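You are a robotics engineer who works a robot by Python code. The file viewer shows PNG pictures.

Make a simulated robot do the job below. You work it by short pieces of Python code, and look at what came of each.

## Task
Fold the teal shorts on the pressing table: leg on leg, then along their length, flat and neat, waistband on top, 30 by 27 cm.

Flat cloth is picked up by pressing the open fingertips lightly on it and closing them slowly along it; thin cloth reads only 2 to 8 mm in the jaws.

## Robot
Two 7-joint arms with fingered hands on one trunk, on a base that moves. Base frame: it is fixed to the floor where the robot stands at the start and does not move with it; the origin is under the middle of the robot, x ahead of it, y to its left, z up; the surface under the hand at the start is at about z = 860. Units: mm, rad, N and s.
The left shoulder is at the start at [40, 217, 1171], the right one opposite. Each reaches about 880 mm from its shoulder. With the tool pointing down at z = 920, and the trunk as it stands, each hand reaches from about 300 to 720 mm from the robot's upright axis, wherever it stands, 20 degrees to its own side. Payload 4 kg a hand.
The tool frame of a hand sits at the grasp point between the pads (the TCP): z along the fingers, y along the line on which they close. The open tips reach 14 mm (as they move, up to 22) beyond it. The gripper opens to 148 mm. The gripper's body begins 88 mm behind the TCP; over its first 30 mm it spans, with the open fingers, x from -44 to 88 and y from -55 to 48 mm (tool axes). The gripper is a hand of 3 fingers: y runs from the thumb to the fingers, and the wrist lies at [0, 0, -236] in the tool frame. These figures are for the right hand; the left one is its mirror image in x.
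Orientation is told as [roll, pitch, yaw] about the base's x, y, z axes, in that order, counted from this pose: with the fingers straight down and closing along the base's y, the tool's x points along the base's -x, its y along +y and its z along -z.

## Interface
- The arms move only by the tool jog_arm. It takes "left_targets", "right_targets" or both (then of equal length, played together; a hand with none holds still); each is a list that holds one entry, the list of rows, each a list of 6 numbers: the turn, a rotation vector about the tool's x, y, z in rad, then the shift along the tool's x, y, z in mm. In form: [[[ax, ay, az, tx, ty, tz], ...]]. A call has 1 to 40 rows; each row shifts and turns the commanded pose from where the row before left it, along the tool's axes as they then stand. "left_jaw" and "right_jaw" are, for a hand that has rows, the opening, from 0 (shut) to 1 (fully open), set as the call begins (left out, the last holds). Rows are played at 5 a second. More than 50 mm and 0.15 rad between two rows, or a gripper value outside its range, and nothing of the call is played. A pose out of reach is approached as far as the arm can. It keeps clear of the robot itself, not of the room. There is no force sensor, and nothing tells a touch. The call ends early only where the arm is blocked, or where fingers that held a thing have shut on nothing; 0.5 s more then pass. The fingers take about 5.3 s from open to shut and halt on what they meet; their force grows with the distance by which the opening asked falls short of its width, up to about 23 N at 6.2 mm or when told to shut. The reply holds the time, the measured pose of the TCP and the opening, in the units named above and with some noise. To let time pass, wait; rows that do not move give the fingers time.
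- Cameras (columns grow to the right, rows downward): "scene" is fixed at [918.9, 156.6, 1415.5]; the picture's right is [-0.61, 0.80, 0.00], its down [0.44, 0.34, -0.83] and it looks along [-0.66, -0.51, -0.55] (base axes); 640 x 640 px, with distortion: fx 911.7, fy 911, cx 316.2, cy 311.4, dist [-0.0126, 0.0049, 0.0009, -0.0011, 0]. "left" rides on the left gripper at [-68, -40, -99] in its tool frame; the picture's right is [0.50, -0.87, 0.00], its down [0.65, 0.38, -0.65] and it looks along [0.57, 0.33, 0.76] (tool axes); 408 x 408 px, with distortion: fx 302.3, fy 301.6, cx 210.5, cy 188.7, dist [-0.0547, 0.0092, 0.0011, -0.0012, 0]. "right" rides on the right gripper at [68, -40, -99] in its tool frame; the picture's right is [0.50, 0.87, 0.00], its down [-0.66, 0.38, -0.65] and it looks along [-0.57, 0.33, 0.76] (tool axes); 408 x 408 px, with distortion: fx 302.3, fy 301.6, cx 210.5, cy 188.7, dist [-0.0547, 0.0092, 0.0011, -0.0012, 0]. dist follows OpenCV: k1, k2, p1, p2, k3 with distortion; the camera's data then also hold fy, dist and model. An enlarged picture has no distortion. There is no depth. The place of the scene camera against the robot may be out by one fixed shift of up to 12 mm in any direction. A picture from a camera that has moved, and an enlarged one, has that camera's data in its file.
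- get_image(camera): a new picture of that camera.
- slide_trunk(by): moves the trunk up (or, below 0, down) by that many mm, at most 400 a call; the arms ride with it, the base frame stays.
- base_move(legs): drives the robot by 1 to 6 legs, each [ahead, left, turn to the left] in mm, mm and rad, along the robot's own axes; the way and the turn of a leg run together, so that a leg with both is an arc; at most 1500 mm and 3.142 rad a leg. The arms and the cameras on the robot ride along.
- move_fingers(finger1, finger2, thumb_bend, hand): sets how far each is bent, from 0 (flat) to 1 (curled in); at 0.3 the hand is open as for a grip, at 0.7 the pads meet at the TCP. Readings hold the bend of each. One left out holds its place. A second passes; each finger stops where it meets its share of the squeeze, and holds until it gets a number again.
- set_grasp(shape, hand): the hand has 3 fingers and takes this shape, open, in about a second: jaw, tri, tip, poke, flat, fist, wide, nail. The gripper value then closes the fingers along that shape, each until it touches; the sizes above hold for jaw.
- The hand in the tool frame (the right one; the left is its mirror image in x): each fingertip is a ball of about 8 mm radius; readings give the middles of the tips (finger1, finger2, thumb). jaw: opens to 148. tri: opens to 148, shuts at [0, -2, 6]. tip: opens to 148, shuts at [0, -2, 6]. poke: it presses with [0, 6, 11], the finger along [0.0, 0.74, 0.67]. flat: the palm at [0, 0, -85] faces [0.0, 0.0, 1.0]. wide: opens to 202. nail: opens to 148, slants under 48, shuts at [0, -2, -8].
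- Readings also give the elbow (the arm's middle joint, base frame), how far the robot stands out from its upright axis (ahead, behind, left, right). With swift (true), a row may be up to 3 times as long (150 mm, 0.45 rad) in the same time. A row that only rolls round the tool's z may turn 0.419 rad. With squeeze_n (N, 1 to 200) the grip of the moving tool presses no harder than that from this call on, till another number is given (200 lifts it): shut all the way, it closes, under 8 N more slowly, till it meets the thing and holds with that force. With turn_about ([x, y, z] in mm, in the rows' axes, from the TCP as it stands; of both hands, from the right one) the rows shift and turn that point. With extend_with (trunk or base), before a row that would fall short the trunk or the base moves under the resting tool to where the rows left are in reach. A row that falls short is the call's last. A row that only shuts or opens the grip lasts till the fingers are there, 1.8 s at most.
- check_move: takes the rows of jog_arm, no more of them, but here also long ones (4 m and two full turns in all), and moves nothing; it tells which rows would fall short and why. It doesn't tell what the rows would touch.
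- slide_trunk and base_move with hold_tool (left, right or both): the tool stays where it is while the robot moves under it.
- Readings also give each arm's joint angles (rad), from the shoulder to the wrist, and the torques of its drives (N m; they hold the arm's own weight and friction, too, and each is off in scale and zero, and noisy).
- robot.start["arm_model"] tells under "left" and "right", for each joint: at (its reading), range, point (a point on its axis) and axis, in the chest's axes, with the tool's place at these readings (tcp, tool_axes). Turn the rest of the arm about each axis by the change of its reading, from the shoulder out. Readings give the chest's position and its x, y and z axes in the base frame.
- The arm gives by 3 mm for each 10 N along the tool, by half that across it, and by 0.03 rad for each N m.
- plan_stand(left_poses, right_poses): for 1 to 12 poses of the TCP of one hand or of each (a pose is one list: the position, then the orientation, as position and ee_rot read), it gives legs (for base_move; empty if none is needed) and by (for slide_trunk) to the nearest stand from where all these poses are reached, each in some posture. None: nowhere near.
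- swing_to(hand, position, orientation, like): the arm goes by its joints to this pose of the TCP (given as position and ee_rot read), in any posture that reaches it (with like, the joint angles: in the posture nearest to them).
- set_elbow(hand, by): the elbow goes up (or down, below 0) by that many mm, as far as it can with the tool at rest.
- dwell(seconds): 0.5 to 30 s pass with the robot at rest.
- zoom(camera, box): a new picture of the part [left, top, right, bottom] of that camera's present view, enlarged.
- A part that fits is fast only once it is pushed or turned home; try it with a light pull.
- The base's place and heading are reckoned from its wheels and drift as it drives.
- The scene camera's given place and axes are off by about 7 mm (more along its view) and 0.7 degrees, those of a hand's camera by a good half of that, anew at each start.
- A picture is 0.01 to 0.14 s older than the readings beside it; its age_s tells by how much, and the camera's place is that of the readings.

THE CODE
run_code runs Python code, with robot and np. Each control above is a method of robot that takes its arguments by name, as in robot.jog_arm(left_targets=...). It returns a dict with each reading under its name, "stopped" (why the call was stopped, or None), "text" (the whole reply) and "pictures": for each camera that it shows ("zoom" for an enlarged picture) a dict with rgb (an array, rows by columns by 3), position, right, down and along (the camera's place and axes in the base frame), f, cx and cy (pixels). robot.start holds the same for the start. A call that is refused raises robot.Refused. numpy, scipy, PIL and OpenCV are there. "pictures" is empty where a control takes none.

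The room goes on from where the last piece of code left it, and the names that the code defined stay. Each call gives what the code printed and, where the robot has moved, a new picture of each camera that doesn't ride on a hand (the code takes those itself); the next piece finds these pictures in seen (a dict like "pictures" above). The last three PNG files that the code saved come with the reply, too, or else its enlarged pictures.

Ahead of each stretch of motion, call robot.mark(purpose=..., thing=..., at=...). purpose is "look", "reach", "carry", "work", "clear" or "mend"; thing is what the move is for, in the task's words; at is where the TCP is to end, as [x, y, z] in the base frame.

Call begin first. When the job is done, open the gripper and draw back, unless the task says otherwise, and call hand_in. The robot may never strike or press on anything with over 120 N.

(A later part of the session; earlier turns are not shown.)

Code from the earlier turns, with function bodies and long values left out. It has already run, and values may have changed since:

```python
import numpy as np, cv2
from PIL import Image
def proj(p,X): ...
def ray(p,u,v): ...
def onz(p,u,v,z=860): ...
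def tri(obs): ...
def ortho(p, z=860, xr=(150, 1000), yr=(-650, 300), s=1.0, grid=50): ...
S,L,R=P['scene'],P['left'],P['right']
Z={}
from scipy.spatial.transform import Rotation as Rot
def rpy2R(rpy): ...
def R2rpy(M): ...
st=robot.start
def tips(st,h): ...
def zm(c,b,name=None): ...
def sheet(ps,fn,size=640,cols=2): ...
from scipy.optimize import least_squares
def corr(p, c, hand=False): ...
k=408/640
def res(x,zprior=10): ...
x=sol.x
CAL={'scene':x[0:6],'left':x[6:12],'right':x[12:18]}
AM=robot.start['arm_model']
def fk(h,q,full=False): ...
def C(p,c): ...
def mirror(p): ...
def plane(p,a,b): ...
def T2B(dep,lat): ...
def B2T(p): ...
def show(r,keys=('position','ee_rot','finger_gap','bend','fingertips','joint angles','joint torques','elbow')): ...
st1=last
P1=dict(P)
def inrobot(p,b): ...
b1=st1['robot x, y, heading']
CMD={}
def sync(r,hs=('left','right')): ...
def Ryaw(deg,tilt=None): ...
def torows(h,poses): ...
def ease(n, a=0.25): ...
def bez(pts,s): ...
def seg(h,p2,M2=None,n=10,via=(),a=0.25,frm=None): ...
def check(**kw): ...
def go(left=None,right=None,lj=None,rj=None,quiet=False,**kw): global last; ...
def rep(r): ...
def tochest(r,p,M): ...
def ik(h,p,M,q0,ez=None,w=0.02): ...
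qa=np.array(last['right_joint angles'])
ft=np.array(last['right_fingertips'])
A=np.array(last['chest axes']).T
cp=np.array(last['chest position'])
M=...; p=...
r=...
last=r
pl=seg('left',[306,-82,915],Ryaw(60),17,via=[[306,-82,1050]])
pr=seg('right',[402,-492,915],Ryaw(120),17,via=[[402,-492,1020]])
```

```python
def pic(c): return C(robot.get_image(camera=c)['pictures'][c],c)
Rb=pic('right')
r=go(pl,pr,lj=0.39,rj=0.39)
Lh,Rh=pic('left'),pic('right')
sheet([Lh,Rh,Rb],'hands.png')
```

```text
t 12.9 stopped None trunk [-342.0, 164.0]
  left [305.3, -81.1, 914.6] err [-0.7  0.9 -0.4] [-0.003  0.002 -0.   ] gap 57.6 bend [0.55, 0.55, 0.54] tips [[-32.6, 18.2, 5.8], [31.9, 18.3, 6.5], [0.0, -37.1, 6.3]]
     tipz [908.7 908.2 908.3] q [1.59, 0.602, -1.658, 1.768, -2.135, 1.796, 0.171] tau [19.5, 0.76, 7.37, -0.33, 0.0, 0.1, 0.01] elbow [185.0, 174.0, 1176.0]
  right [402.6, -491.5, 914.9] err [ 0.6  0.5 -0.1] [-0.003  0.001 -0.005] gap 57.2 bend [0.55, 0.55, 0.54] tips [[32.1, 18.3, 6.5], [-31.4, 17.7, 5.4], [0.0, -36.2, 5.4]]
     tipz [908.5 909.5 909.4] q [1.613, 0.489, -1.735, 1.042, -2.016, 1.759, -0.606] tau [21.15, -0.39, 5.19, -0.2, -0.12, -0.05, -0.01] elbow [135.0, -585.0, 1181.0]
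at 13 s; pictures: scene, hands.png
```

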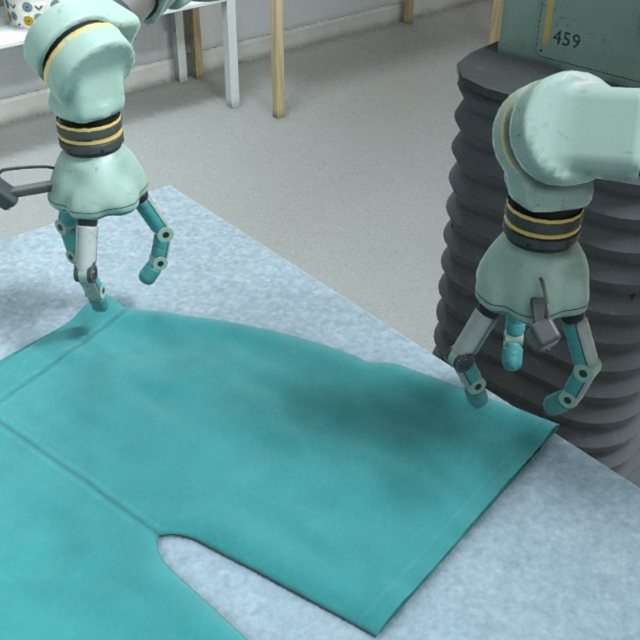

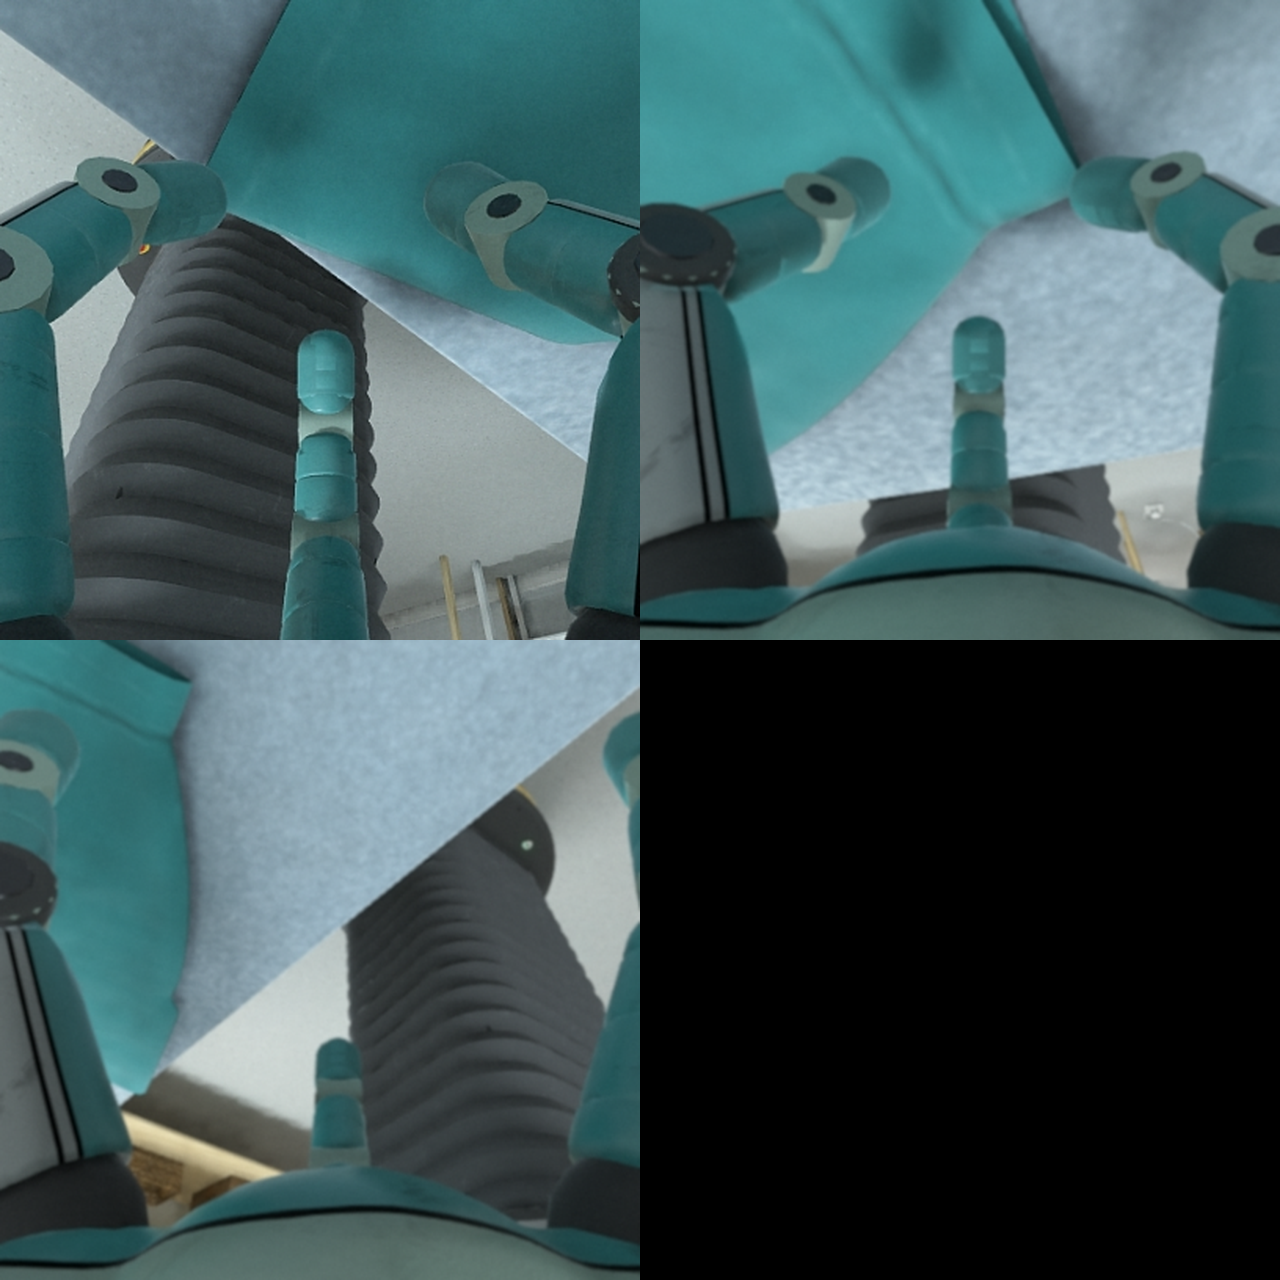

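```python
def overlay(p,r,h,zl=None,s=2):
    im=np.array(Image.fromarray(p['rgb']).resize((p['rgb'].shape[1]*s,p['rgb'].shape[0]*s),Image.LANCZOS))
    for hh in ([h] if h else ['left','right']):
      for T in tips(r,hh):
        uv=proj(p,T); rad=8*p['f']/np.dot(T-p['position'],p['along'])
        if np.isfinite(uv).all(): cv2.circle(im,tuple(int(v) for v in (uv+.5)*s),int(rad*s),(255,0,0),1)
        if zl:
            ring=np.array([[T[0]+8*np.cos(a),T[1]+8*np.sin(a),zl] for a in np.linspace(0,6.3,20)])
            cv2.polylines(im,[((proj(p,ring)+.5)*s).astype(np.int32)],True,(255,255,0),1)
    return im
Image.fromarray(np.hstack([overlay(Lh,last,'left',862),overlay(Rh,last,'right',862)])).save('ov.png')
# table edge: plane through each camera, cut with heights
def edge_at(p,a,b,z): 
    return [B2T(onz(p,*uv,z)).round(1).tolist() for uv in (a,b)]
for z in (855,860,865):
    print(z,'Lh',edge_at(Lh,(0,29*k),(585*k,463*k),z),'l2',edge_at(C(Z['l2'],'left'),(0,419*k),(640*k,162*k),z),'Rh',edge_at(Rh,(142*k,512*k),(560*k,448*k),z),'Rb',edge_at(Rb,(640*k,47*k),(160*k,430*k),z))
    print('   hem edge',[onz(Lh,u*k,v*k,z+3).round(1) for u,v in((289,0),(212,150),(240,217))],'nws',onz(Rh,350*k,232*k,z+6).round(1),onz(Rb,175*k,101*k,z+6).round(1),onz(C(Z['r4'],'right'),447*k,127*k,z+6).round(1))
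```

```text
855 Lh [[-8.4, 98.1], [-9.1, -278.2]] l2 [[-3.0, 118.9], [-4.1, -78.0]] Rh [[-7.0, -164.1], [-4.3, -465.1]] Rb [[-2.8, -613.4], [-4.3, -21.5]]
   hem edge [array([348.2, -44.4, 858. ]), array([293.8, -42. , 858. ]), array([273.4, -61.3, 858. ])] nws [ 381.7 -483.4  861. ] [ 380.4 -482.9  861. ] [ 386.9 -484.8  861. ]
860 Lh [[-5.6, 96.5], [-6.2, -268.1]] l2 [[-1.5, 115.0], [-2.5, -79.3]] Rh [[2.3, -171.6], [4.9, -463.1]] Rb [[0.1, -612.1], [-1.3, -29.3]]
   hem edge [array([349. , -44.4, 863. ]), array([296.3, -42. , 863. ]), array([276.6, -60.7, 863. ])] nws [ 384.6 -484.9  866. ] [ 379.8 -485.2  866. ] [ 381.9 -488.   866. ]
865 Lh [[-2.7, 94.9], [-3.4, -258.0]] l2 [[0.0, 111.2], [-1.0, -80.7]] Rh [[11.6, -179.1], [14.2, -461.2]] Rb [[3.0, -610.8], [1.6, -37.2]]
   hem edge [array([349.8, -44.3, 868. ]), array([298.9, -42. , 868. ]), array([279.8, -60.1, 868. ])] nws [ 387.6 -486.3  871. ] [ 379.2 -487.5  871. ] [ 376.9 -491.2  871. ]
at 13 s; pictures: ov.png
```

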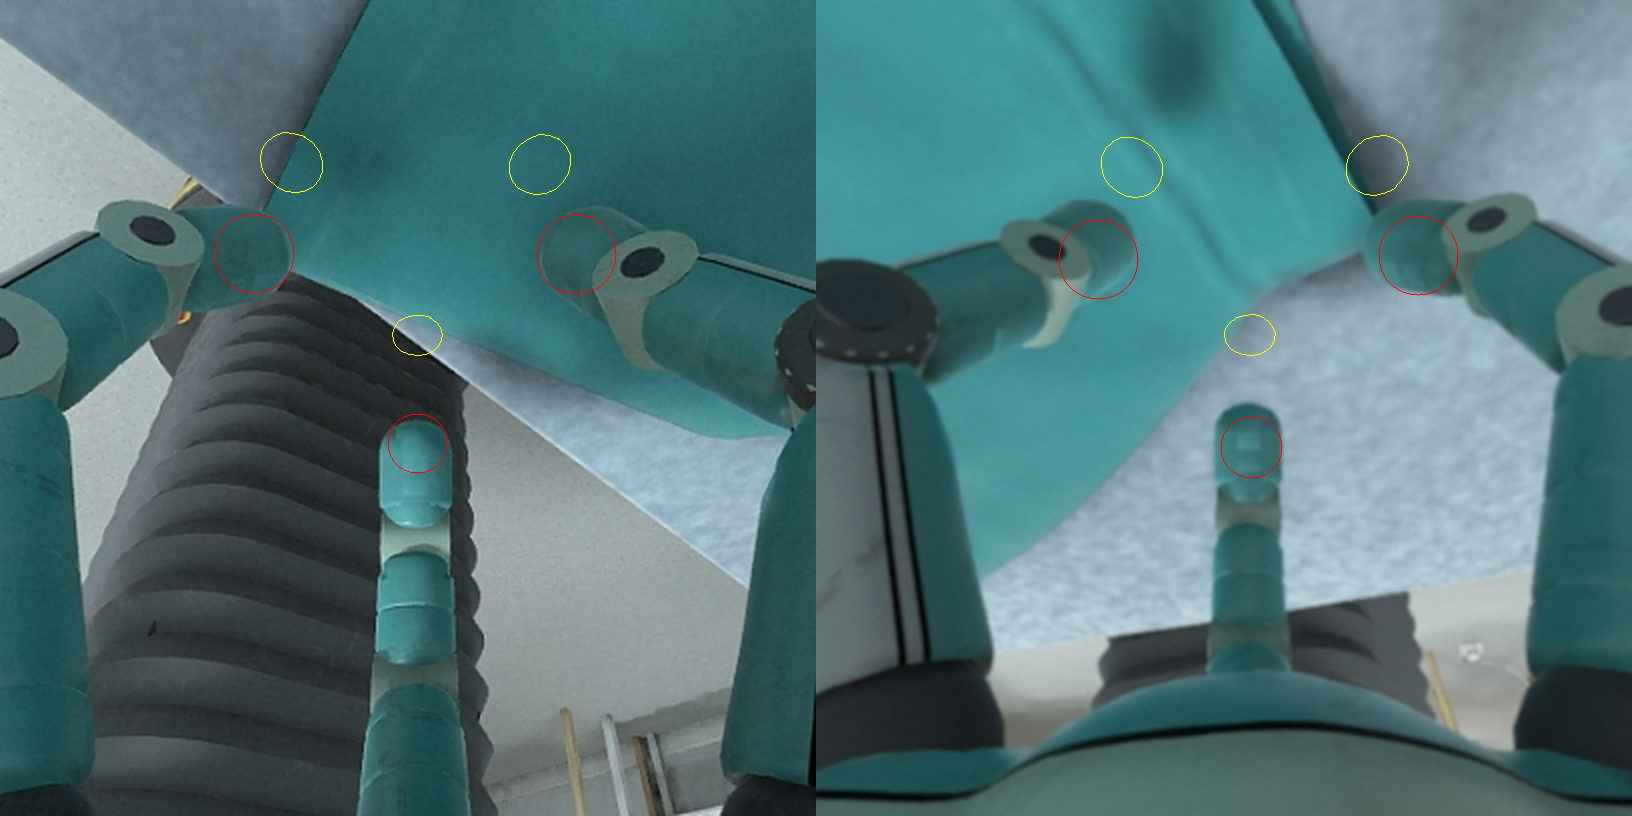

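```python
Lraw=robot.get_image(camera='left')['pictures']['left']; Rraw=robot.get_image(camera='right')['pictures']['right']
Zs1=zm('scene',[430,330,630,530],'i'); Zs2=zm('scene',[40,200,200,360],'j')
Image.fromarray(np.hstack([overlay(C(Zs1,'scene'),last,'left',None,1),overlay(C(Zs2,'scene'),last,'right',None,1)])).save('ov.png')
sheet([zm('left',[100,80,320,300],'l3'),zm('right',[100,80,320,300],'r6')],'sh.png',816)
st2=last
for h,n in(('left','l3'),('right','r6')): print(h,proj(Z[n],tips(last,h))*2, Z[n]['f'])
```

```text
left [[111.072 185.736]
 [408.107 532.518]
 [702.121 188.127]] 550.9
right [[700.071 192.085]
 [403.867 540.752]
 [115.737 201.502]] 550.9
at 13 s; pictures: ov.png, sh.png
```

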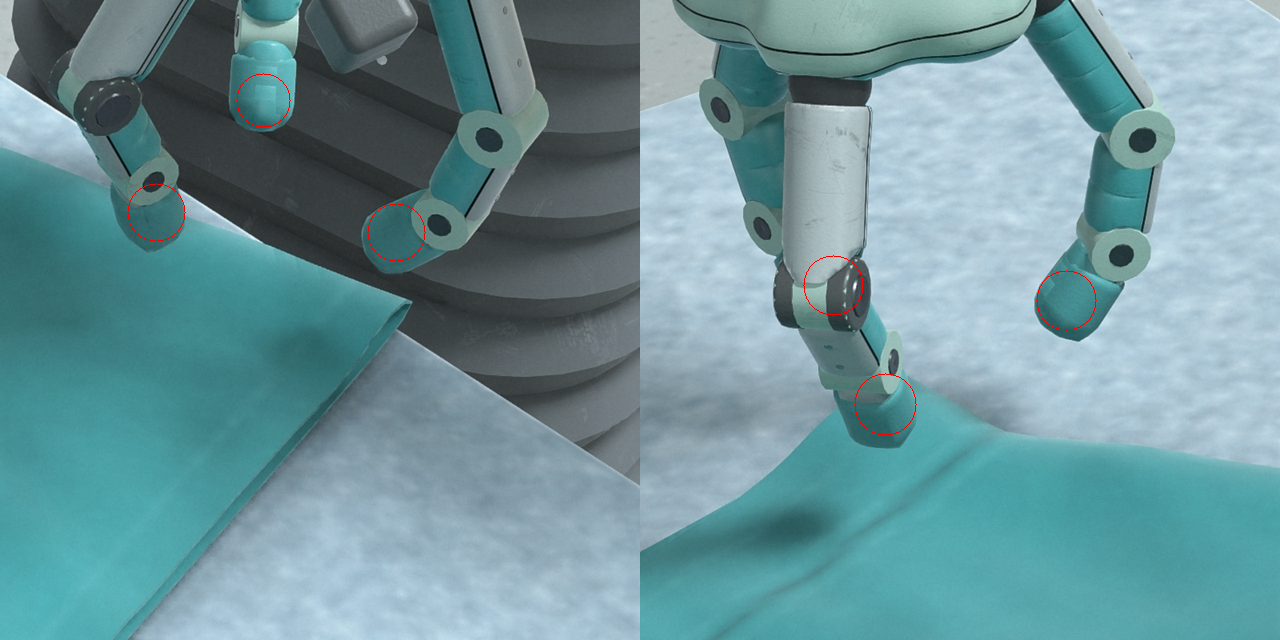

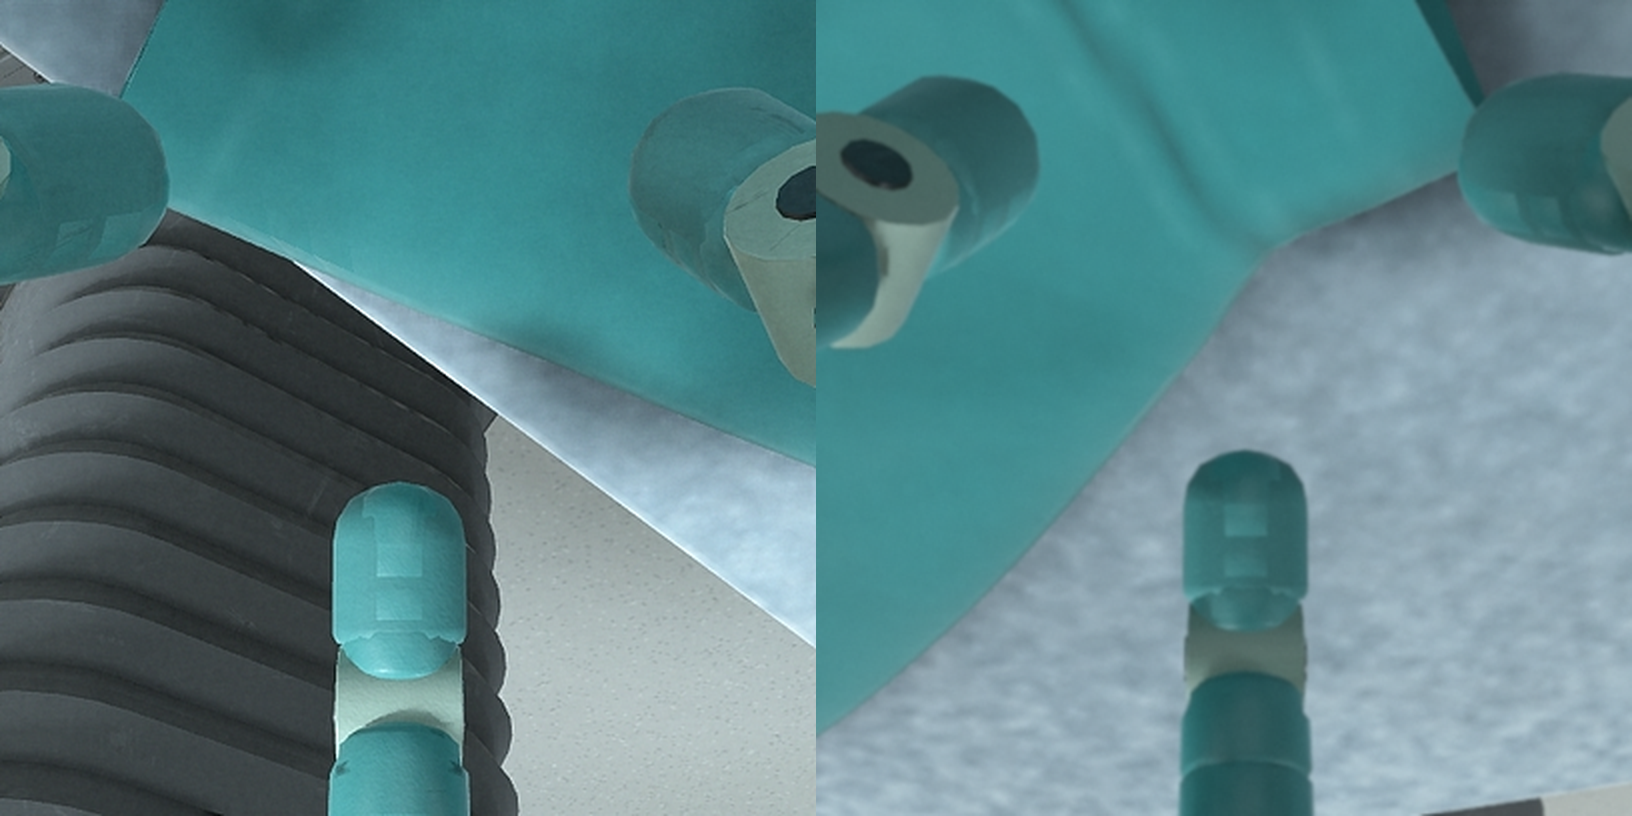

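```python
def uncorr(p,c):  # undo C()
    M=np.stack([p['right'],p['down'],p['along']],1)@Rot.from_rotvec(c[:3]).as_matrix().T
    q=dict(p); q['position']=p['position']-M@c[3:6]; q['right'],q['down'],q['along']=M.T; return q
Rbraw=uncorr(Rb,CAL['right'])
def odo(p,o,b):
    Rz=Rot.from_euler('z',o[2]).as_matrix(); c0=np.array([b[0],b[1],0]); sh=np.array([o[0],o[1],0])
    if not isinstance(p,dict): return Rz@(np.asarray(p)-c0)+c0+sh
    q=dict(p); q['position']=Rz@(np.asarray(p['position'])-c0)+c0+sh
    for k_ in['right','down','along']: q[k_]=Rz@np.asarray(p[k_])
    return q
def btips(r,h,dr,dz):
    f=np.array(r[h+'_fingertips'],float); u=f.copy();u[:,2]=0;u/=np.linalg.norm(u,axis=1)[:,None]
    f=f+dr*u+[0,0,dz]; return np.array(r[h+'_position'])+f@rpy2R(r[h+'_ee_rot']).T
# (camera,pic,stand,u,v)
LM={'crotch':[('scene',Z['s1'],0,283,323),('right',Z['r1'],0,135*k,155*k),('right',P1['right'],1,457*k,494*k)],
'nih':[('scene',Z['s2'],0,333,614),('right',Z['r1'],0,577*k,278*k)],
'noh':[('scene',Z['s3'],0,343,316),('left',Z['l1'],0,283*k,342*k),('left',Z['l2'],1,285*k,336*k)],
'nws':[('right',Z['a'],0,332,44),('right',Z['r4'],1,447*k,127*k),('right',Z['r6'],1,445/2,256/2),('right',Rbraw,1,175*k,101*k)],
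'nwc':[('right',Z['a'],0,262,-2),('right',Z['r4'],1,364*k,102*k),('right',Rbraw,1,191*k,42*k)],
'tc':[('right',Z['r3'],1,295*k,152*k),('scene',Z['d'],0,347,539)]}
hz={'crotch':(3,1.5),'nih':(3,1.5),'noh':(4,2),'nws':(5,4),'nwc':(7,6),'tc':(0,.5)}
edge=[('scene',Z['s3'],0,640,575),('scene',Z['s3'],0,0,165),('scene',Z['d'],0,347,539),('left',Z['l1'],0,0,372*k),('left',Z['l1'],0,620*k,226*k),('left',L,0,0,213.5),
('left',Z['l2'],1,0,419*k),('left',Z['l2'],1,640*k,162*k),('left',Lraw,1,0,29*k),('left',Z['l3'],1,408,646/2),('left',Z['l3'],1,292/2,261/2),
('right',Rraw,1,142*k,512*k),('right',Rraw,1,560*k,448*k),('right',Rbraw,1,640*k,47*k),('right',Rbraw,1,160*k,430*k)]
TO=[('scene',Z['d'],st,0,'right',[(551,330),(229,479),(128,309)]),('scene',Z['e'],st,0,'left',[(488,528),None,(94,152)]),
('scene',Z['g'],st1,1,'left',[(255,393),(541,253),(86,217)]),('scene',Z['i'],st2,1,'left',[(397,238),(262,99),(150,215)]),('scene',Z['j'],st2,1,'right',[None,(428,305),(238,411)]),
('left',Z['l3'],st2,1,'left',[(40,89),(200,275),(359,91)]),('right',Z['r6'],st2,1,'right',[(362.5,81),(214.5,256),(71,80)])]
names=list(LM)
def res(x):
    Cc={'scene':x[0:6],'left':x[6:12],'right':x[12:18]}
    zt,d0,an=x[18:21]; o=x[21:24]; dr,dz=x[24:26]; Xs=x[26:].reshape(-1,3)
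    def cam(c,p,s):
        q=corr(p,Cc[c]); return odo(q,o,b1) if (s and c!='scene') else q
    r=list(Cc['scene'][:3]/0.008)+list(Cc['scene'][3:]/8)
    for h in['left','right']: r+=list(Cc[h][:3]/0.005)+list(Cc[h][3:]/[2.5,2.5,4.5])
    r+=[(zt-860)/5,o[0]/4,o[1]/4,o[2]/0.005,dr/2,dz/2]
    for c,p,rr,s,h,uvs in TO:
        q=cam(c,p,s)
        for X,uv in zip(btips(rr,h,dr,dz),uvs):
            if uv is None: continue
            if s: X=odo(X,o,b1)
            oo,d=ray(q,*uv); r+=list(np.cross(X-oo,d)/(1.5 if c=='scene' else 0.8))
    for n,X in zip(names,Xs):
        for c,p,s,u,v in LM[n]:
            oo,d=ray(cam(c,p,s),u,v); r+=list(np.cross(X-oo,d)/1.2)
        r.append((X[2]-zt-hz[n][0])/hz[n][1])
    for c,p,s,u,v in edge:
        X=onz(cam(c,p,s),u,v,zt); r.append((X[0]*np.cos(an)+X[1]*np.sin(an)-d0)/1.3)
    return np.array(r)
x0=np.r_[x[:21],0,0,0,0,0,[592,-242,864],[565,-51,864],[281,-44,865],[385,-487,867],[385,-525,868],[134,-678,860]]
sol=least_squares(res,x0,x_scale=np.r_[np.tile([.01]*3+[5]*3,3),5,5,.01,4,4,.005,2,2,np.ones(18)*5])
x2=sol.x; print(sol.cost,len(sol.fun)); print(x2[:18].reshape(3,6),x2[18:26],x2[26:].reshape(-1,3),sep='\n')
print(np.sqrt(np.diag(np.linalg.inv(sol.jac.T@sol.jac)))[18:26])
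```

```text
20.420118990008323 153
[[-0.009  0.009  0.    -0.533  1.004  3.456]
 [-0.005  0.004  0.001  0.598 -1.907  5.097]
 [ 0.004 -0.005 -0.003 -2.27   4.35  -3.71 ]]
[859.85  290.589  -0.233   2.537   0.521   0.001   1.139   0.639]
[[ 593.927 -240.34   863.497]
 [ 565.263  -49.583  863.718]
 [ 282.159  -42.941  865.236]
 [ 385.133 -484.385  865.792]
 [ 386.147 -523.439  865.019]
 [ 135.851 -676.84   859.764]]
[1.678 1.122 0.002 0.888 1.361 0.002 0.398 1.448]
at 13 s; pictures: none, as the robot has not moved
```

```python
CAL={'scene':x2[0:6],'left':x2[6:12],'right':x2[12:18]}; ZT=860; D0=x2[19]; ang=x2[20]
nrm=np.array([np.cos(ang),np.sin(ang)]); tng=np.array([-nrm[1],nrm[0]])
r=go(seg('left',[307,-82,875.5],n=6,a=0.4),seg('right',[400,-489,875.5],n=6,a=0.4))
def look(fn='hands.png',boxes=None):
    ps=[pic('left'),pic('right')]
    if boxes: ps+=[zm('scene',b) for b in boxes]
    sheet(ps,fn); return ps
ps=look(boxes=[[440,350,600,510],[40,230,200,390]])
```

```text
t 14.4 stopped None trunk [-342.0, 164.0]
  left [304.9, -81.2, 877.9] err [-2.1  0.8  2.4] [-0.002  0.001 -0.   ] gap 58.0 bend [0.54, 0.55, 0.54] tips [[-32.7, 19.3, 6.2], [31.9, 18.3, 6.5], [0.0, -37.1, 6.3]]
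     tipz [871.6 871.5 871.6] q [1.52, 0.595, -1.676, 1.754, -2.175, 1.737, 0.197] tau [17.54, 0.39, 6.73, -0.57, -0.1, -0.21, 0.02] elbow [185.0, 172.0, 1153.0]
  right [400.6, -489.5, 877.8] err [ 0.6 -0.5  2.3] [-0.002 -0.001  0.002] gap 57.6 bend [0.55, 0.55, 0.54] tips [[32.1, 18.3, 6.5], [-31.4, 17.7, 5.4], [0.9, -35.7, 6.1]]
     tipz [871.4 872.3 871.7] q [1.545, 0.485, -1.728, 1.04, -2.023, 1.691, -0.578] tau [18.94, -0.46, 4.62, 0.04, -0.04, -0.15, -0.04] elbow [136.0, -584.0, 1159.0]
at 14 s; pictures: scene, hands.png
```

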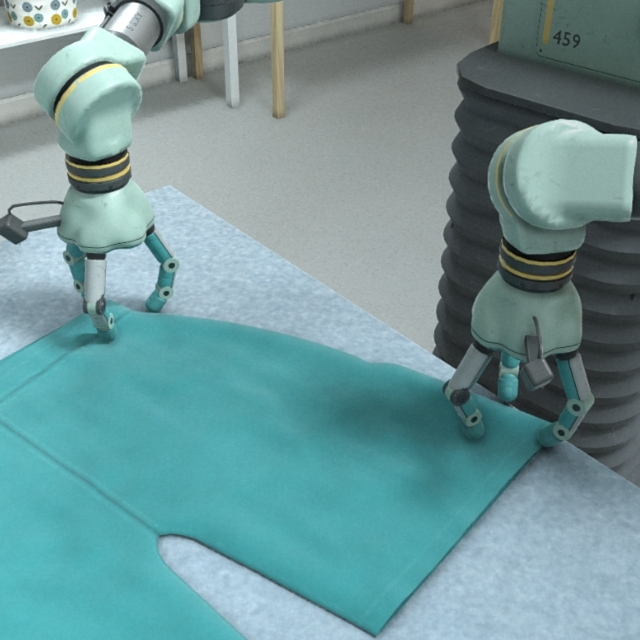

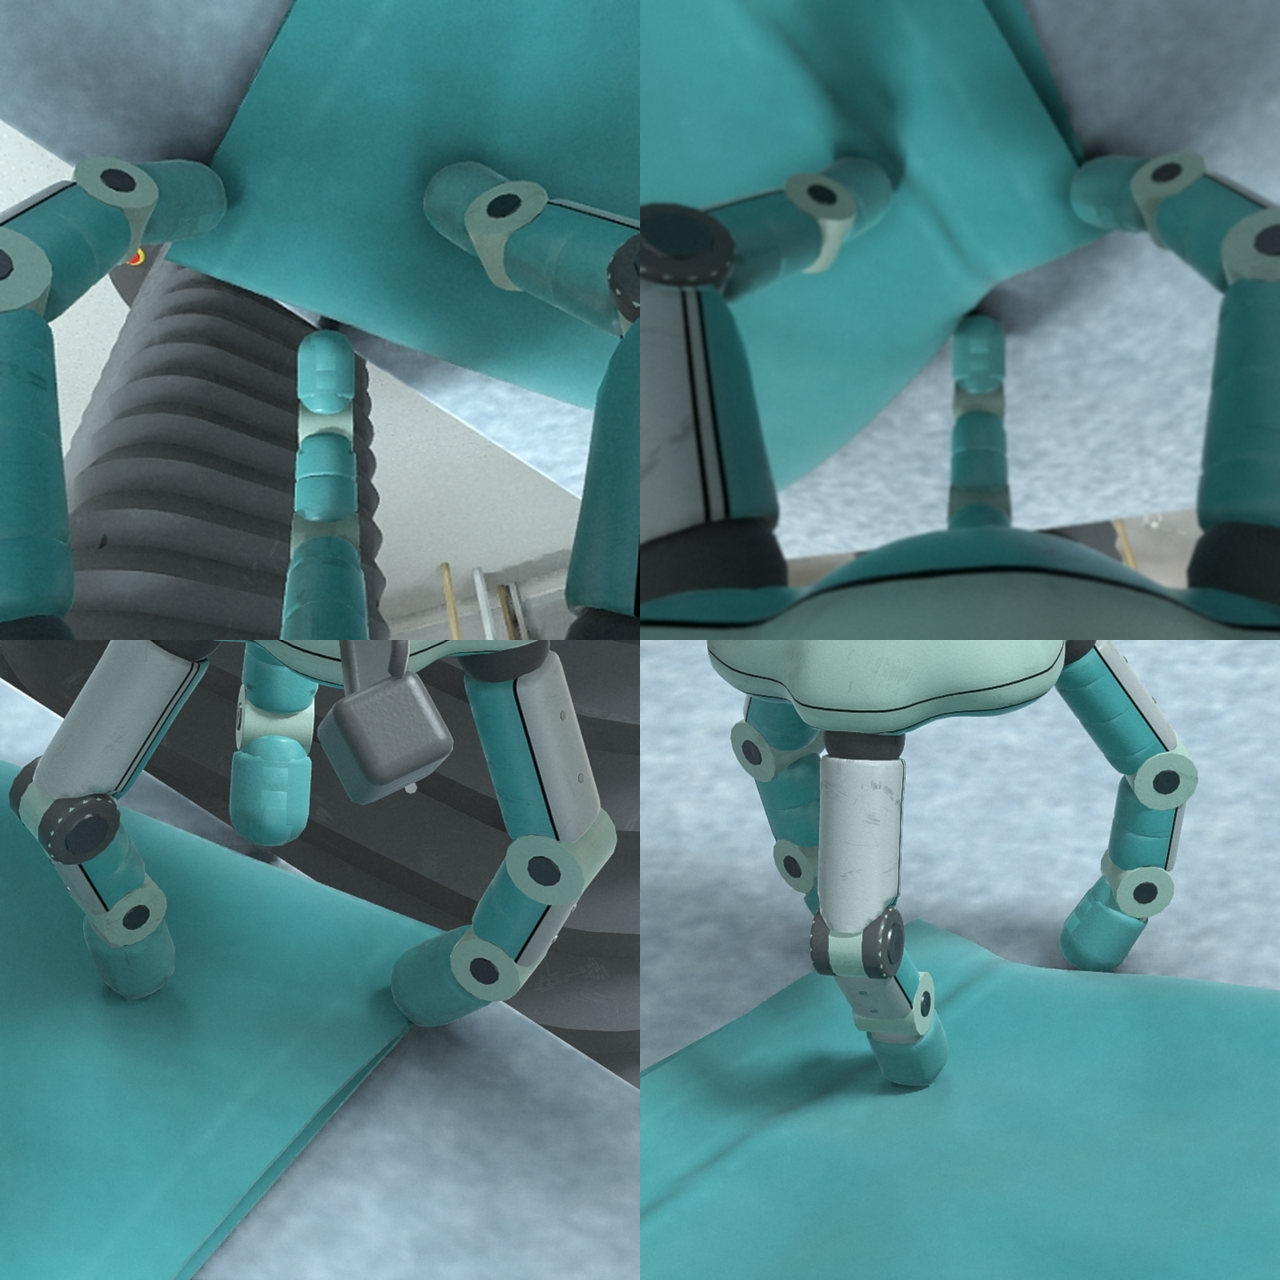

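```python
def uvec(yaw): a=np.radians(yaw-90); return np.array([np.cos(a),np.sin(a),0])
def pinchpose(Tt,yaw,r_,tilt):
    M=Ryaw(yaw,np.radians(tilt)*np.cross(uvec(yaw),[0,0,1]))
    return (np.asarray(Tt,float)-M@[0,-r_,6],M)
TH={h:CMD[h][0]+CMD[h][1]@[0,-37,6] for h in CMD}; YW={'left':60,'right':120}
print(TH)
robot.mark(purpose='reach',thing='teal shorts, pinch the near corners',at=[330,-96,876])
rs=[37,34.2,31.4,28.6,25.8,23]; tl=[2,2.5,2.5,2.5,2.5,2.5]
PP={h:[pinchpose(TH[h],YW[h],a,b) for a,b in zip(rs[1:],tl)] for h in CMD}
r=go(PP['left'],PP['right'],lj=30/148,rj=30/148)
ps=look(boxes=[[440,350,600,510],[40,230,200,390]])
```

```text
{'left': array([ 339.043, -100.5  ,  869.5  ]), 'right': array([ 432.043, -470.5  ,  869.5  ])}
t 16.0 stopped None trunk [-342.0, 164.0]
  left [316.9, -87.5, 876.2] err [-2.   1.4  1.7] [-0.001  0.002 -0.   ] gap 21.2 bend [0.69, 0.7, 0.65] tips [[-11.1, 6.5, 2.7], [9.9, 6.6, 3.6], [-0.7, -15.4, 3.7]]
     tipz [873.2 872.3 873.1] q [1.51, 0.586, -1.665, 1.735, -2.194, 1.703, 0.206] tau [18.04, 0.83, 6.76, 0.13, -0.12, -0.07, 0.08] elbow [186.0, 169.0, 1150.0]
  right [412.3, -482.9, 876.1] err [ 0.4 -0.8  1.6] [-0.008 -0.     0.002] gap 19.6 bend [0.69, 0.7, 0.65] tips [[9.9, 5.7, 2.6], [-10.5, 4.8, 2.6], [0.3, -12.9, 4.6]]
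     tipz [873.3 873.2 872. ] q [1.531, 0.473, -1.705, 1.018, -2.023, 1.649, -0.567] tau [19.62, -0.18, 4.31, 0.5, -0.22, -0.19, 0.04] elbow [138.0, -579.0, 1155.0]
at 17 s; pictures: scene, hands.png
```

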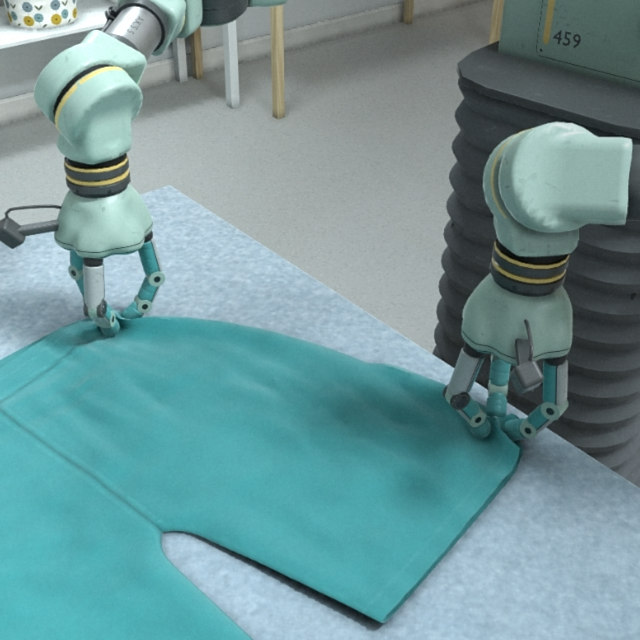

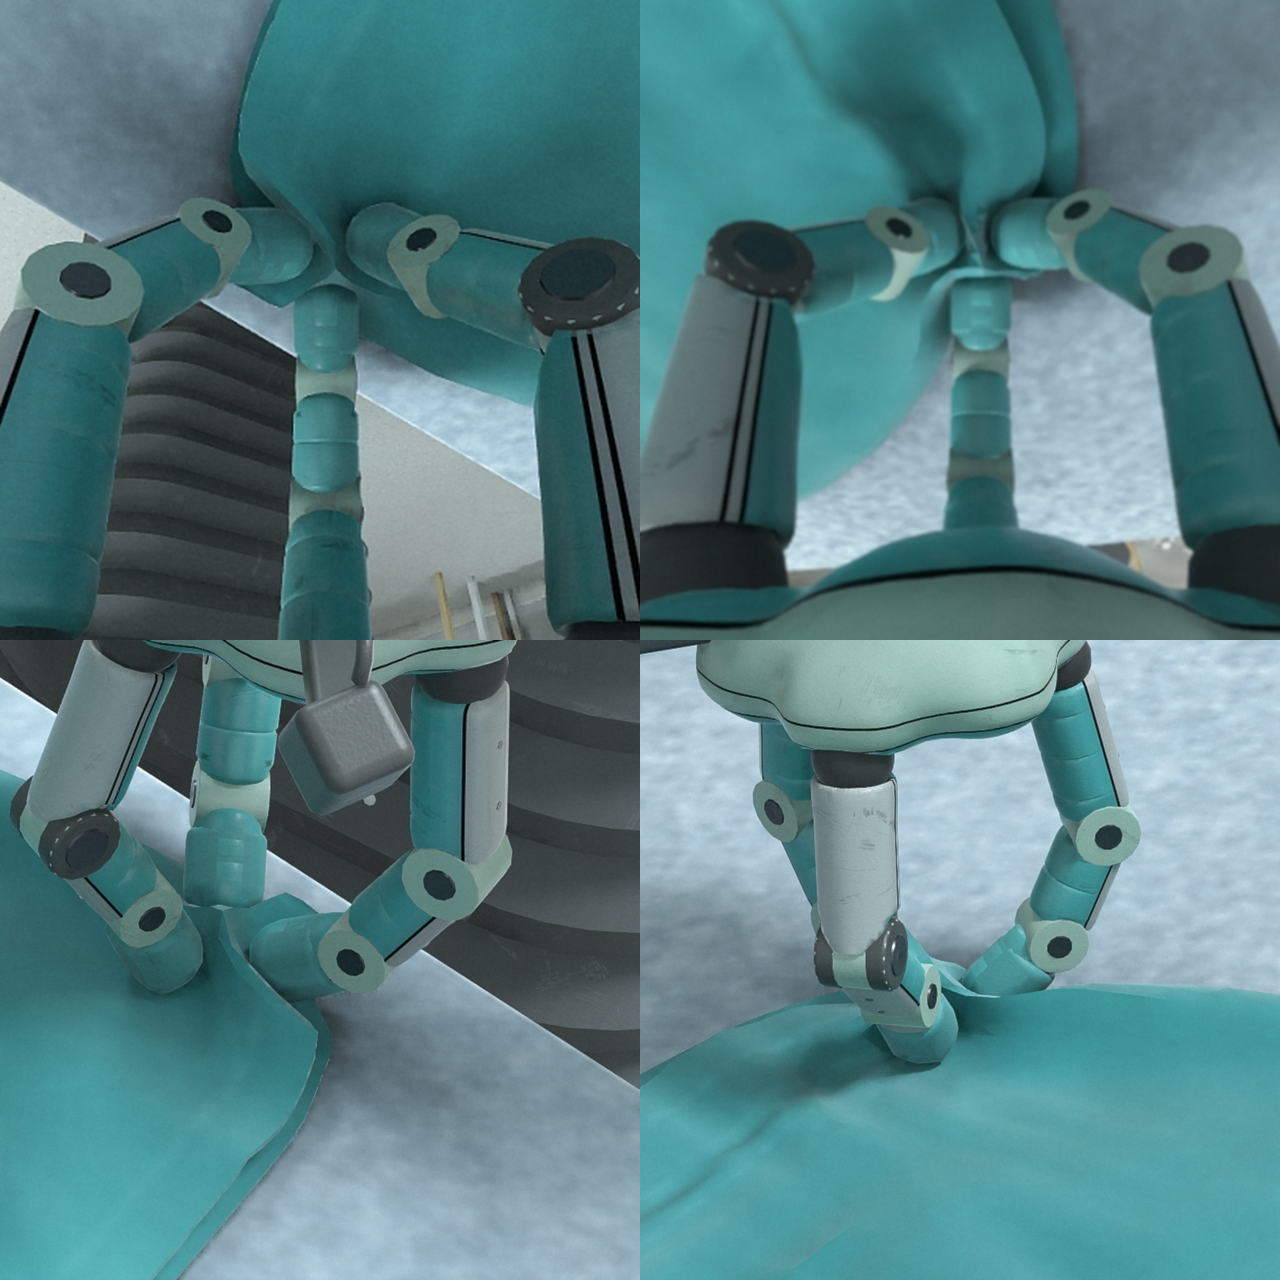

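```python
PP={h:[(CMD[h][0]+uvec(YW[h])*d,CMD[h][1]) for d in (1,2,3,3,3)] for h in CMD}
r=go(PP['left'],PP['right'],lj=0,rj=0)
robot.mark(purpose='work',thing='teal shorts, lift the near edge',at=[305,-88,925])
r=go(seg('left',CMD['left'][0]+[-8,0,45],Ryaw(60),n=5),seg('right',CMD['right'][0]+[-8,0,45],Ryaw(120),n=5))
ps=look(boxes=[[400,310,600,510],[20,190,220,390]])
```

```text
t 17.7 stopped None trunk [-342.0, 164.0]
  left [319.1, -89.1, 875.8] err [-2.4  1.3  1.3] [ 0.002  0.003 -0.   ] gap 17.2 bend [0.7, 0.71, 0.66] tips [[-9.1, 5.2, 2.1], [6.8, 4.0, 1.9], [0.1, -10.7, 3.4]]
     tipz [873.5 873.7 872.8] q [1.508, 0.579, -1.665, 1.723, -2.192, 1.703, 0.201] tau [19.28, 0.01, 7.28, -0.7, -0.04, -0.16, 0.0] elbow [187.0, 167.0, 1149.0]
  right [414.6, -481.3, 875.8] err [ 0.1 -0.7  1.3] [-0.008 -0.     0.002] gap 16.0 bend [0.71, 0.7, 0.67] tips [[7.7, 4.7, 2.2], [-9.6, 3.6, 3.6], [0.7, -8.5, 3.1]]
     tipz [873.5 872.  873. ] q [1.531, 0.461, -1.705, 0.998, -2.021, 1.649, -0.576] tau [20.02, -0.84, 4.7, 0.08, -0.13, -0.26, -0.04] elbow [140.0, -576.0, 1154.0]
t 19.3 stopped None trunk [-342.0, 164.0]
  left [311.7, -89.0, 920.2] err [-1.8  1.4  0.7] [-0.003 -0.002 -0.   ] gap 17.2 bend [0.7, 0.71, 0.66] tips [[-9.1, 5.2, 2.1], [6.8, 4.0, 1.9], [0.1, -10.7, 3.4]]
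     tipz [918.1 918.3 916.8] q [1.602, 0.576, -1.658, 1.738, -2.126, 1.799, 0.164] tau [19.94, 0.95, 7.32, -0.56, 0.1, 0.23, 0.04] elbow [189.0, 166.0, 1180.0]
  right [407.0, -480.1, 919.3] err [ 0.5  0.5 -0.2] [-0.005  0.001  0.004] gap 15.6 bend [0.71, 0.7, 0.67] tips [[7.7, 3.9, 1.8], [-9.6, 3.6, 3.6], [0.7, -8.5, 3.1]]
     tipz [917.5 915.7 916.2] q [1.621, 0.461, -1.744, 1.025, -2.007, 1.765, -0.609] tau [22.4, -0.28, 4.73, -0.45, -0.15, 0.05, -0.02] elbow [140.0, -576.0, 1185.0]
at 19 s; pictures: scene, hands.png
```

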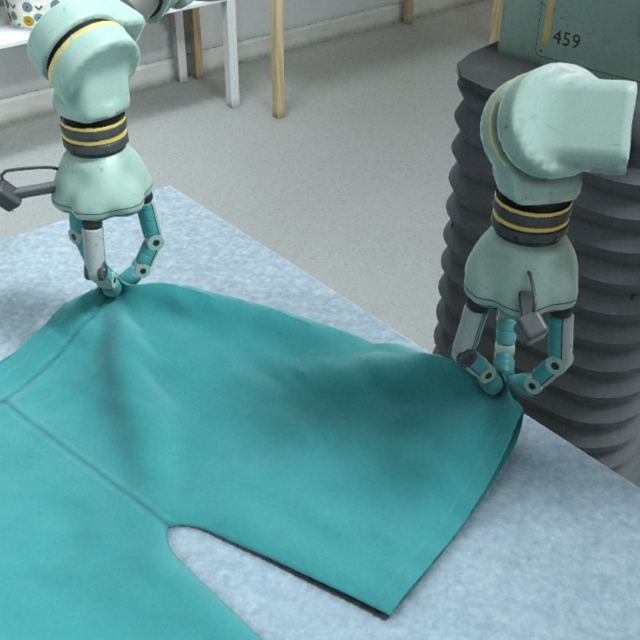

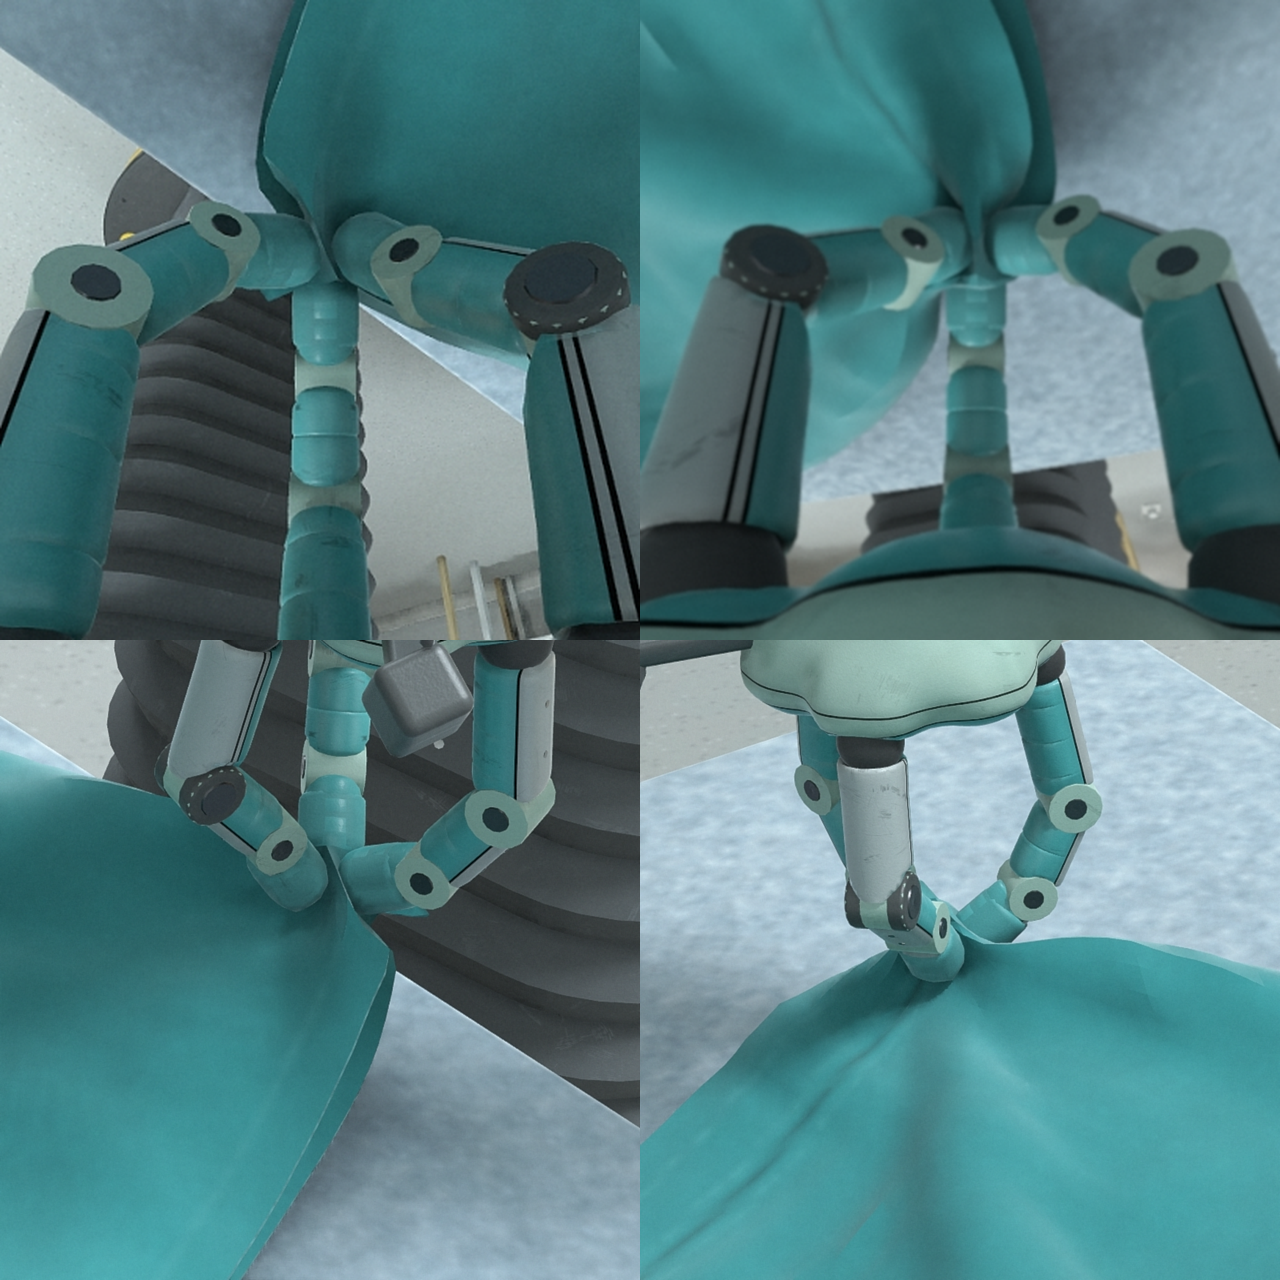

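```python
def TP(dep,lat,z): return np.r_[T2B(dep,lat),z]
def ortho_t(p,z=864,dr=(-60,560),lr=(-640,160),s=1.3,grid=50):
    ds=np.arange(dr[1],dr[0],-1/s); ls=np.arange(lr[1],lr[0],-1/s)
    Lg,Dg=np.meshgrid(ls,ds)
    XY=(D0+Dg)[...,None]*nrm+Lg[...,None]*tng
    uv=np.nan_to_num(proj(p,np.dstack([XY,np.full_like(Dg,z)])),nan=-100).astype(np.float32)
    im=cv2.remap(np.ascontiguousarray(p['rgb']),uv[...,0],uv[...,1],cv2.INTER_CUBIC); ov=im.copy()
    for d in range(int(np.ceil(dr[0]/grid))*grid,dr[1]+1,grid):
        r_=int(round((dr[1]-d)*s)); cv2.line(ov,(0,r_),(im.shape[1],r_),(255,255,0),1)
        for I in(im,ov): cv2.putText(I,str(d),(2,r_-2),0,0.4,(255,0,0),1)
    for l in range(int(np.ceil(lr[0]/grid))*grid,lr[1]+1,grid):
        c=int(round((lr[1]-l)*s)); cv2.line(ov,(c,0),(c,im.shape[0]),(255,255,0),1)
        for I in(im,ov): cv2.putText(I,str(l),(c+2,12),0,0.4,(255,0,0),1)
    return cv2.addWeighted(im,0.75,ov,0.25,0)
Sx=C(S,'scene')
print('crotch',B2T(onz(Sx,170,527,864)),'wc',B2T(onz(Sx,8,402,866)),B2T(CMD['left'][0]),B2T(CMD['right'][0]))
pl=seg('left',TP(-75,-38,970),Ryaw(52),14); pr=seg('right',TP(25,-430,935),Ryaw(112),14)
print(check(left=pl,right=pr))
robot.mark(purpose='work',thing='teal shorts, draw them nearer',at=pl[-1][0].tolist())
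r=go(pl,pr)
Sx=pic('scene'); Image.fromarray(ortho_t(Sx)).save('top.png')
```

```text
crotch [330.696 -97.813] wc [ 365.058 -323.512] [ 35.325 -15.48 ] [ 215.993 -373.664]
every row is in reach
left fingertips at the last pose, as now bent (base frame): [[201.0, -76.0, 969.0], [192.0, -89.0, 969.0], [208.0, -93.0, 968.0]]
right fingertips at the last pose, as now bent (base frame): [[208.0, -500.0, 933.0], [201.0, -484.0, 932.0], [217.0, -488.0, 932.0]]
t 22.5 stopped None trunk [-342.0, 164.0]
  left [199.2, -86.2, 971.0] err [-1.8  0.6  1. ] [-0.002  0.002  0.001] gap 17.2 bend [0.7, 0.71, 0.66] tips [[-9.1, 5.2, 2.1], [6.8, 4.0, 1.9], [0.1, -10.7, 3.4]]
     tipz [968.9 969.1 967.6] q [1.679, 0.661, -1.569, 2.176, -2.084, 1.916, 0.325] tau [16.48, -0.02, 7.21, -0.94, 0.06, 0.21, 0.06] elbow [173.0, 194.0, 1204.0]
  right [208.5, -491.2, 935.2] err [0.8 0.1 0.2] [-0.004 -0.004  0.   ] gap 15.6 bend [0.71, 0.71, 0.67] tips [[7.7, 3.9, 1.8], [-9.6, 3.6, 3.6], [0.7, -8.5, 3.1]]
     tipz [933.4 931.5 932.1] q [1.669, 0.934, -1.693, 2.03, -2.121, 1.822, 0.047] tau [14.39, -0.23, 6.36, 0.35, -0.13, 0.18, 0.06] elbow [28.0, -706.0, 1191.0]
at 23 s; pictures: scene, top.png
```

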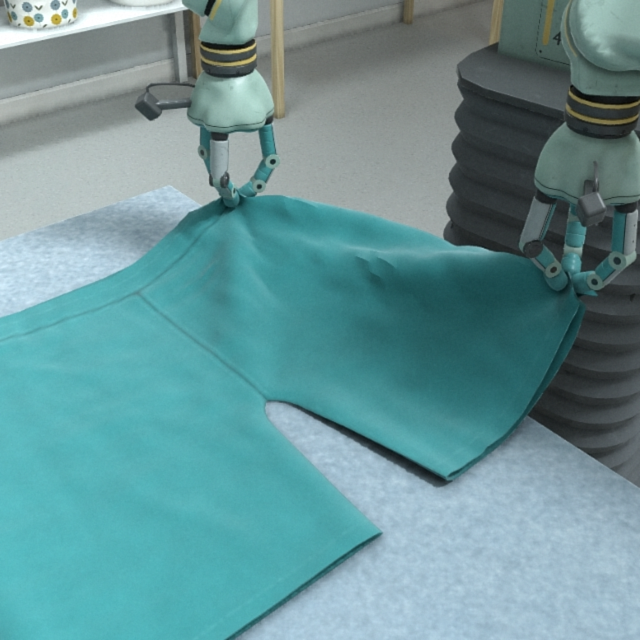

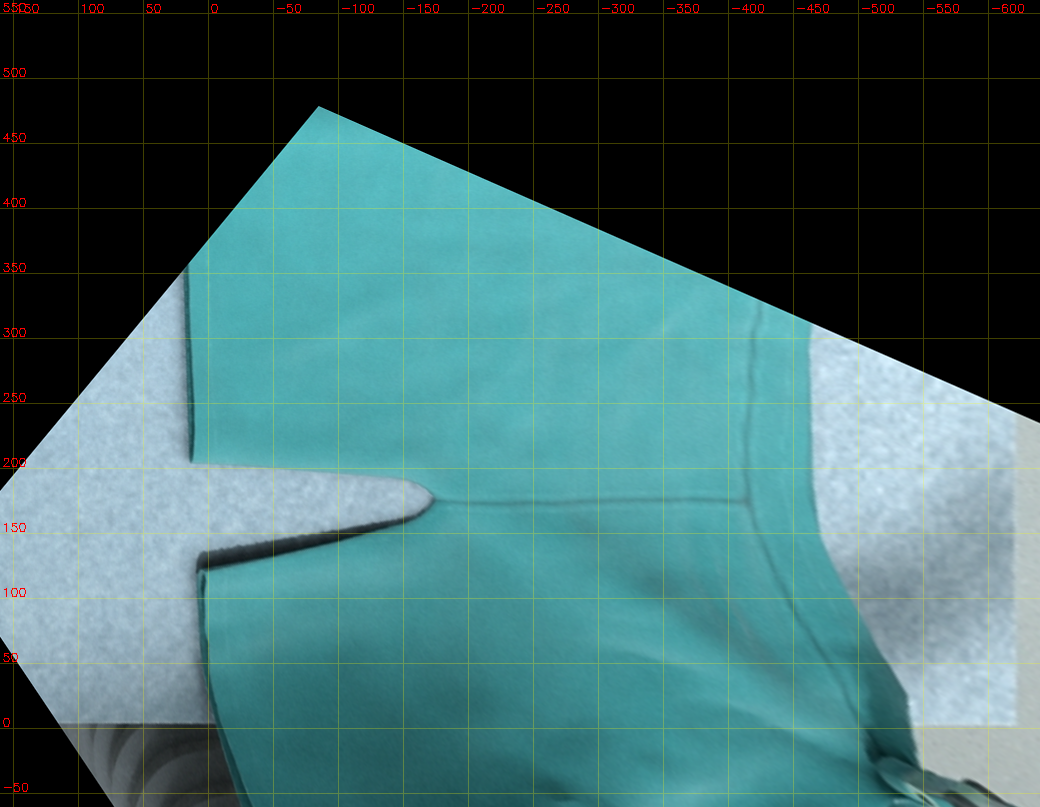

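```python
pl=seg('left',TP(-141,-42,1005),None,8); pr=seg('right',TP(-50,-438,955),None,8)
print(check(left=pl,right=pr))
robot.mark(purpose='work',thing='teal shorts, draw them nearer',at=pl[-1][0].tolist())
r=go(pl,pr)
Sx=pic('scene'); Image.fromarray(ortho_t(Sx)).save('top.png')
ps=look(boxes=[[300,130,500,330],[330,350,530,550]])
```

```text
every row is in reach
left fingertips at the last pose, as now bent (base frame): [[136.0, -65.0, 1004.0], [127.0, -78.0, 1004.0], [143.0, -81.0, 1003.0]]
right fingertips at the last pose, as now bent (base frame): [[133.0, -491.0, 953.0], [127.0, -475.0, 952.0], [142.0, -478.0, 952.0]]
t 24.7 stopped None trunk [-342.0, 164.0]
  left [134.1, -74.9, 1005.9] err [-1.7  0.5  0.9] [-0.004  0.     0.001] gap 17.2 bend [0.71, 0.71, 0.66] tips [[-9.1, 5.2, 2.1], [6.8, 4.0, 1.9], [0.1, -10.7, 3.4]]
     tipz [1003.8 1004.  1002.5] q [1.73, 0.689, -1.459, 2.393, -1.988, 1.983, 0.494] tau [15.09, -0.11, 6.36, -1.37, 0.2, 0.31, 0.05] elbow [166.0, 203.0, 1222.0]
  right [133.0, -482.0, 954.9] err [ 0.1 -0.3 -0.1] [-0.004 -0.004 -0.002] gap 15.6 bend [0.71, 0.71, 0.67] tips [[7.7, 3.9, 1.8], [-9.6, 3.6, 3.6], [0.7, -8.5, 3.1]]
     tipz [953.1 951.2 951.8] q [1.702, 1.035, -1.648, 2.318, -2.112, 1.887, 0.202] tau [12.45, -0.7, 5.58, 0.27, -0.04, 0.13, 0.04] elbow [-4.0, -726.0, 1196.0]
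at 25 s; pictures: scene, top.png, hands.png
```

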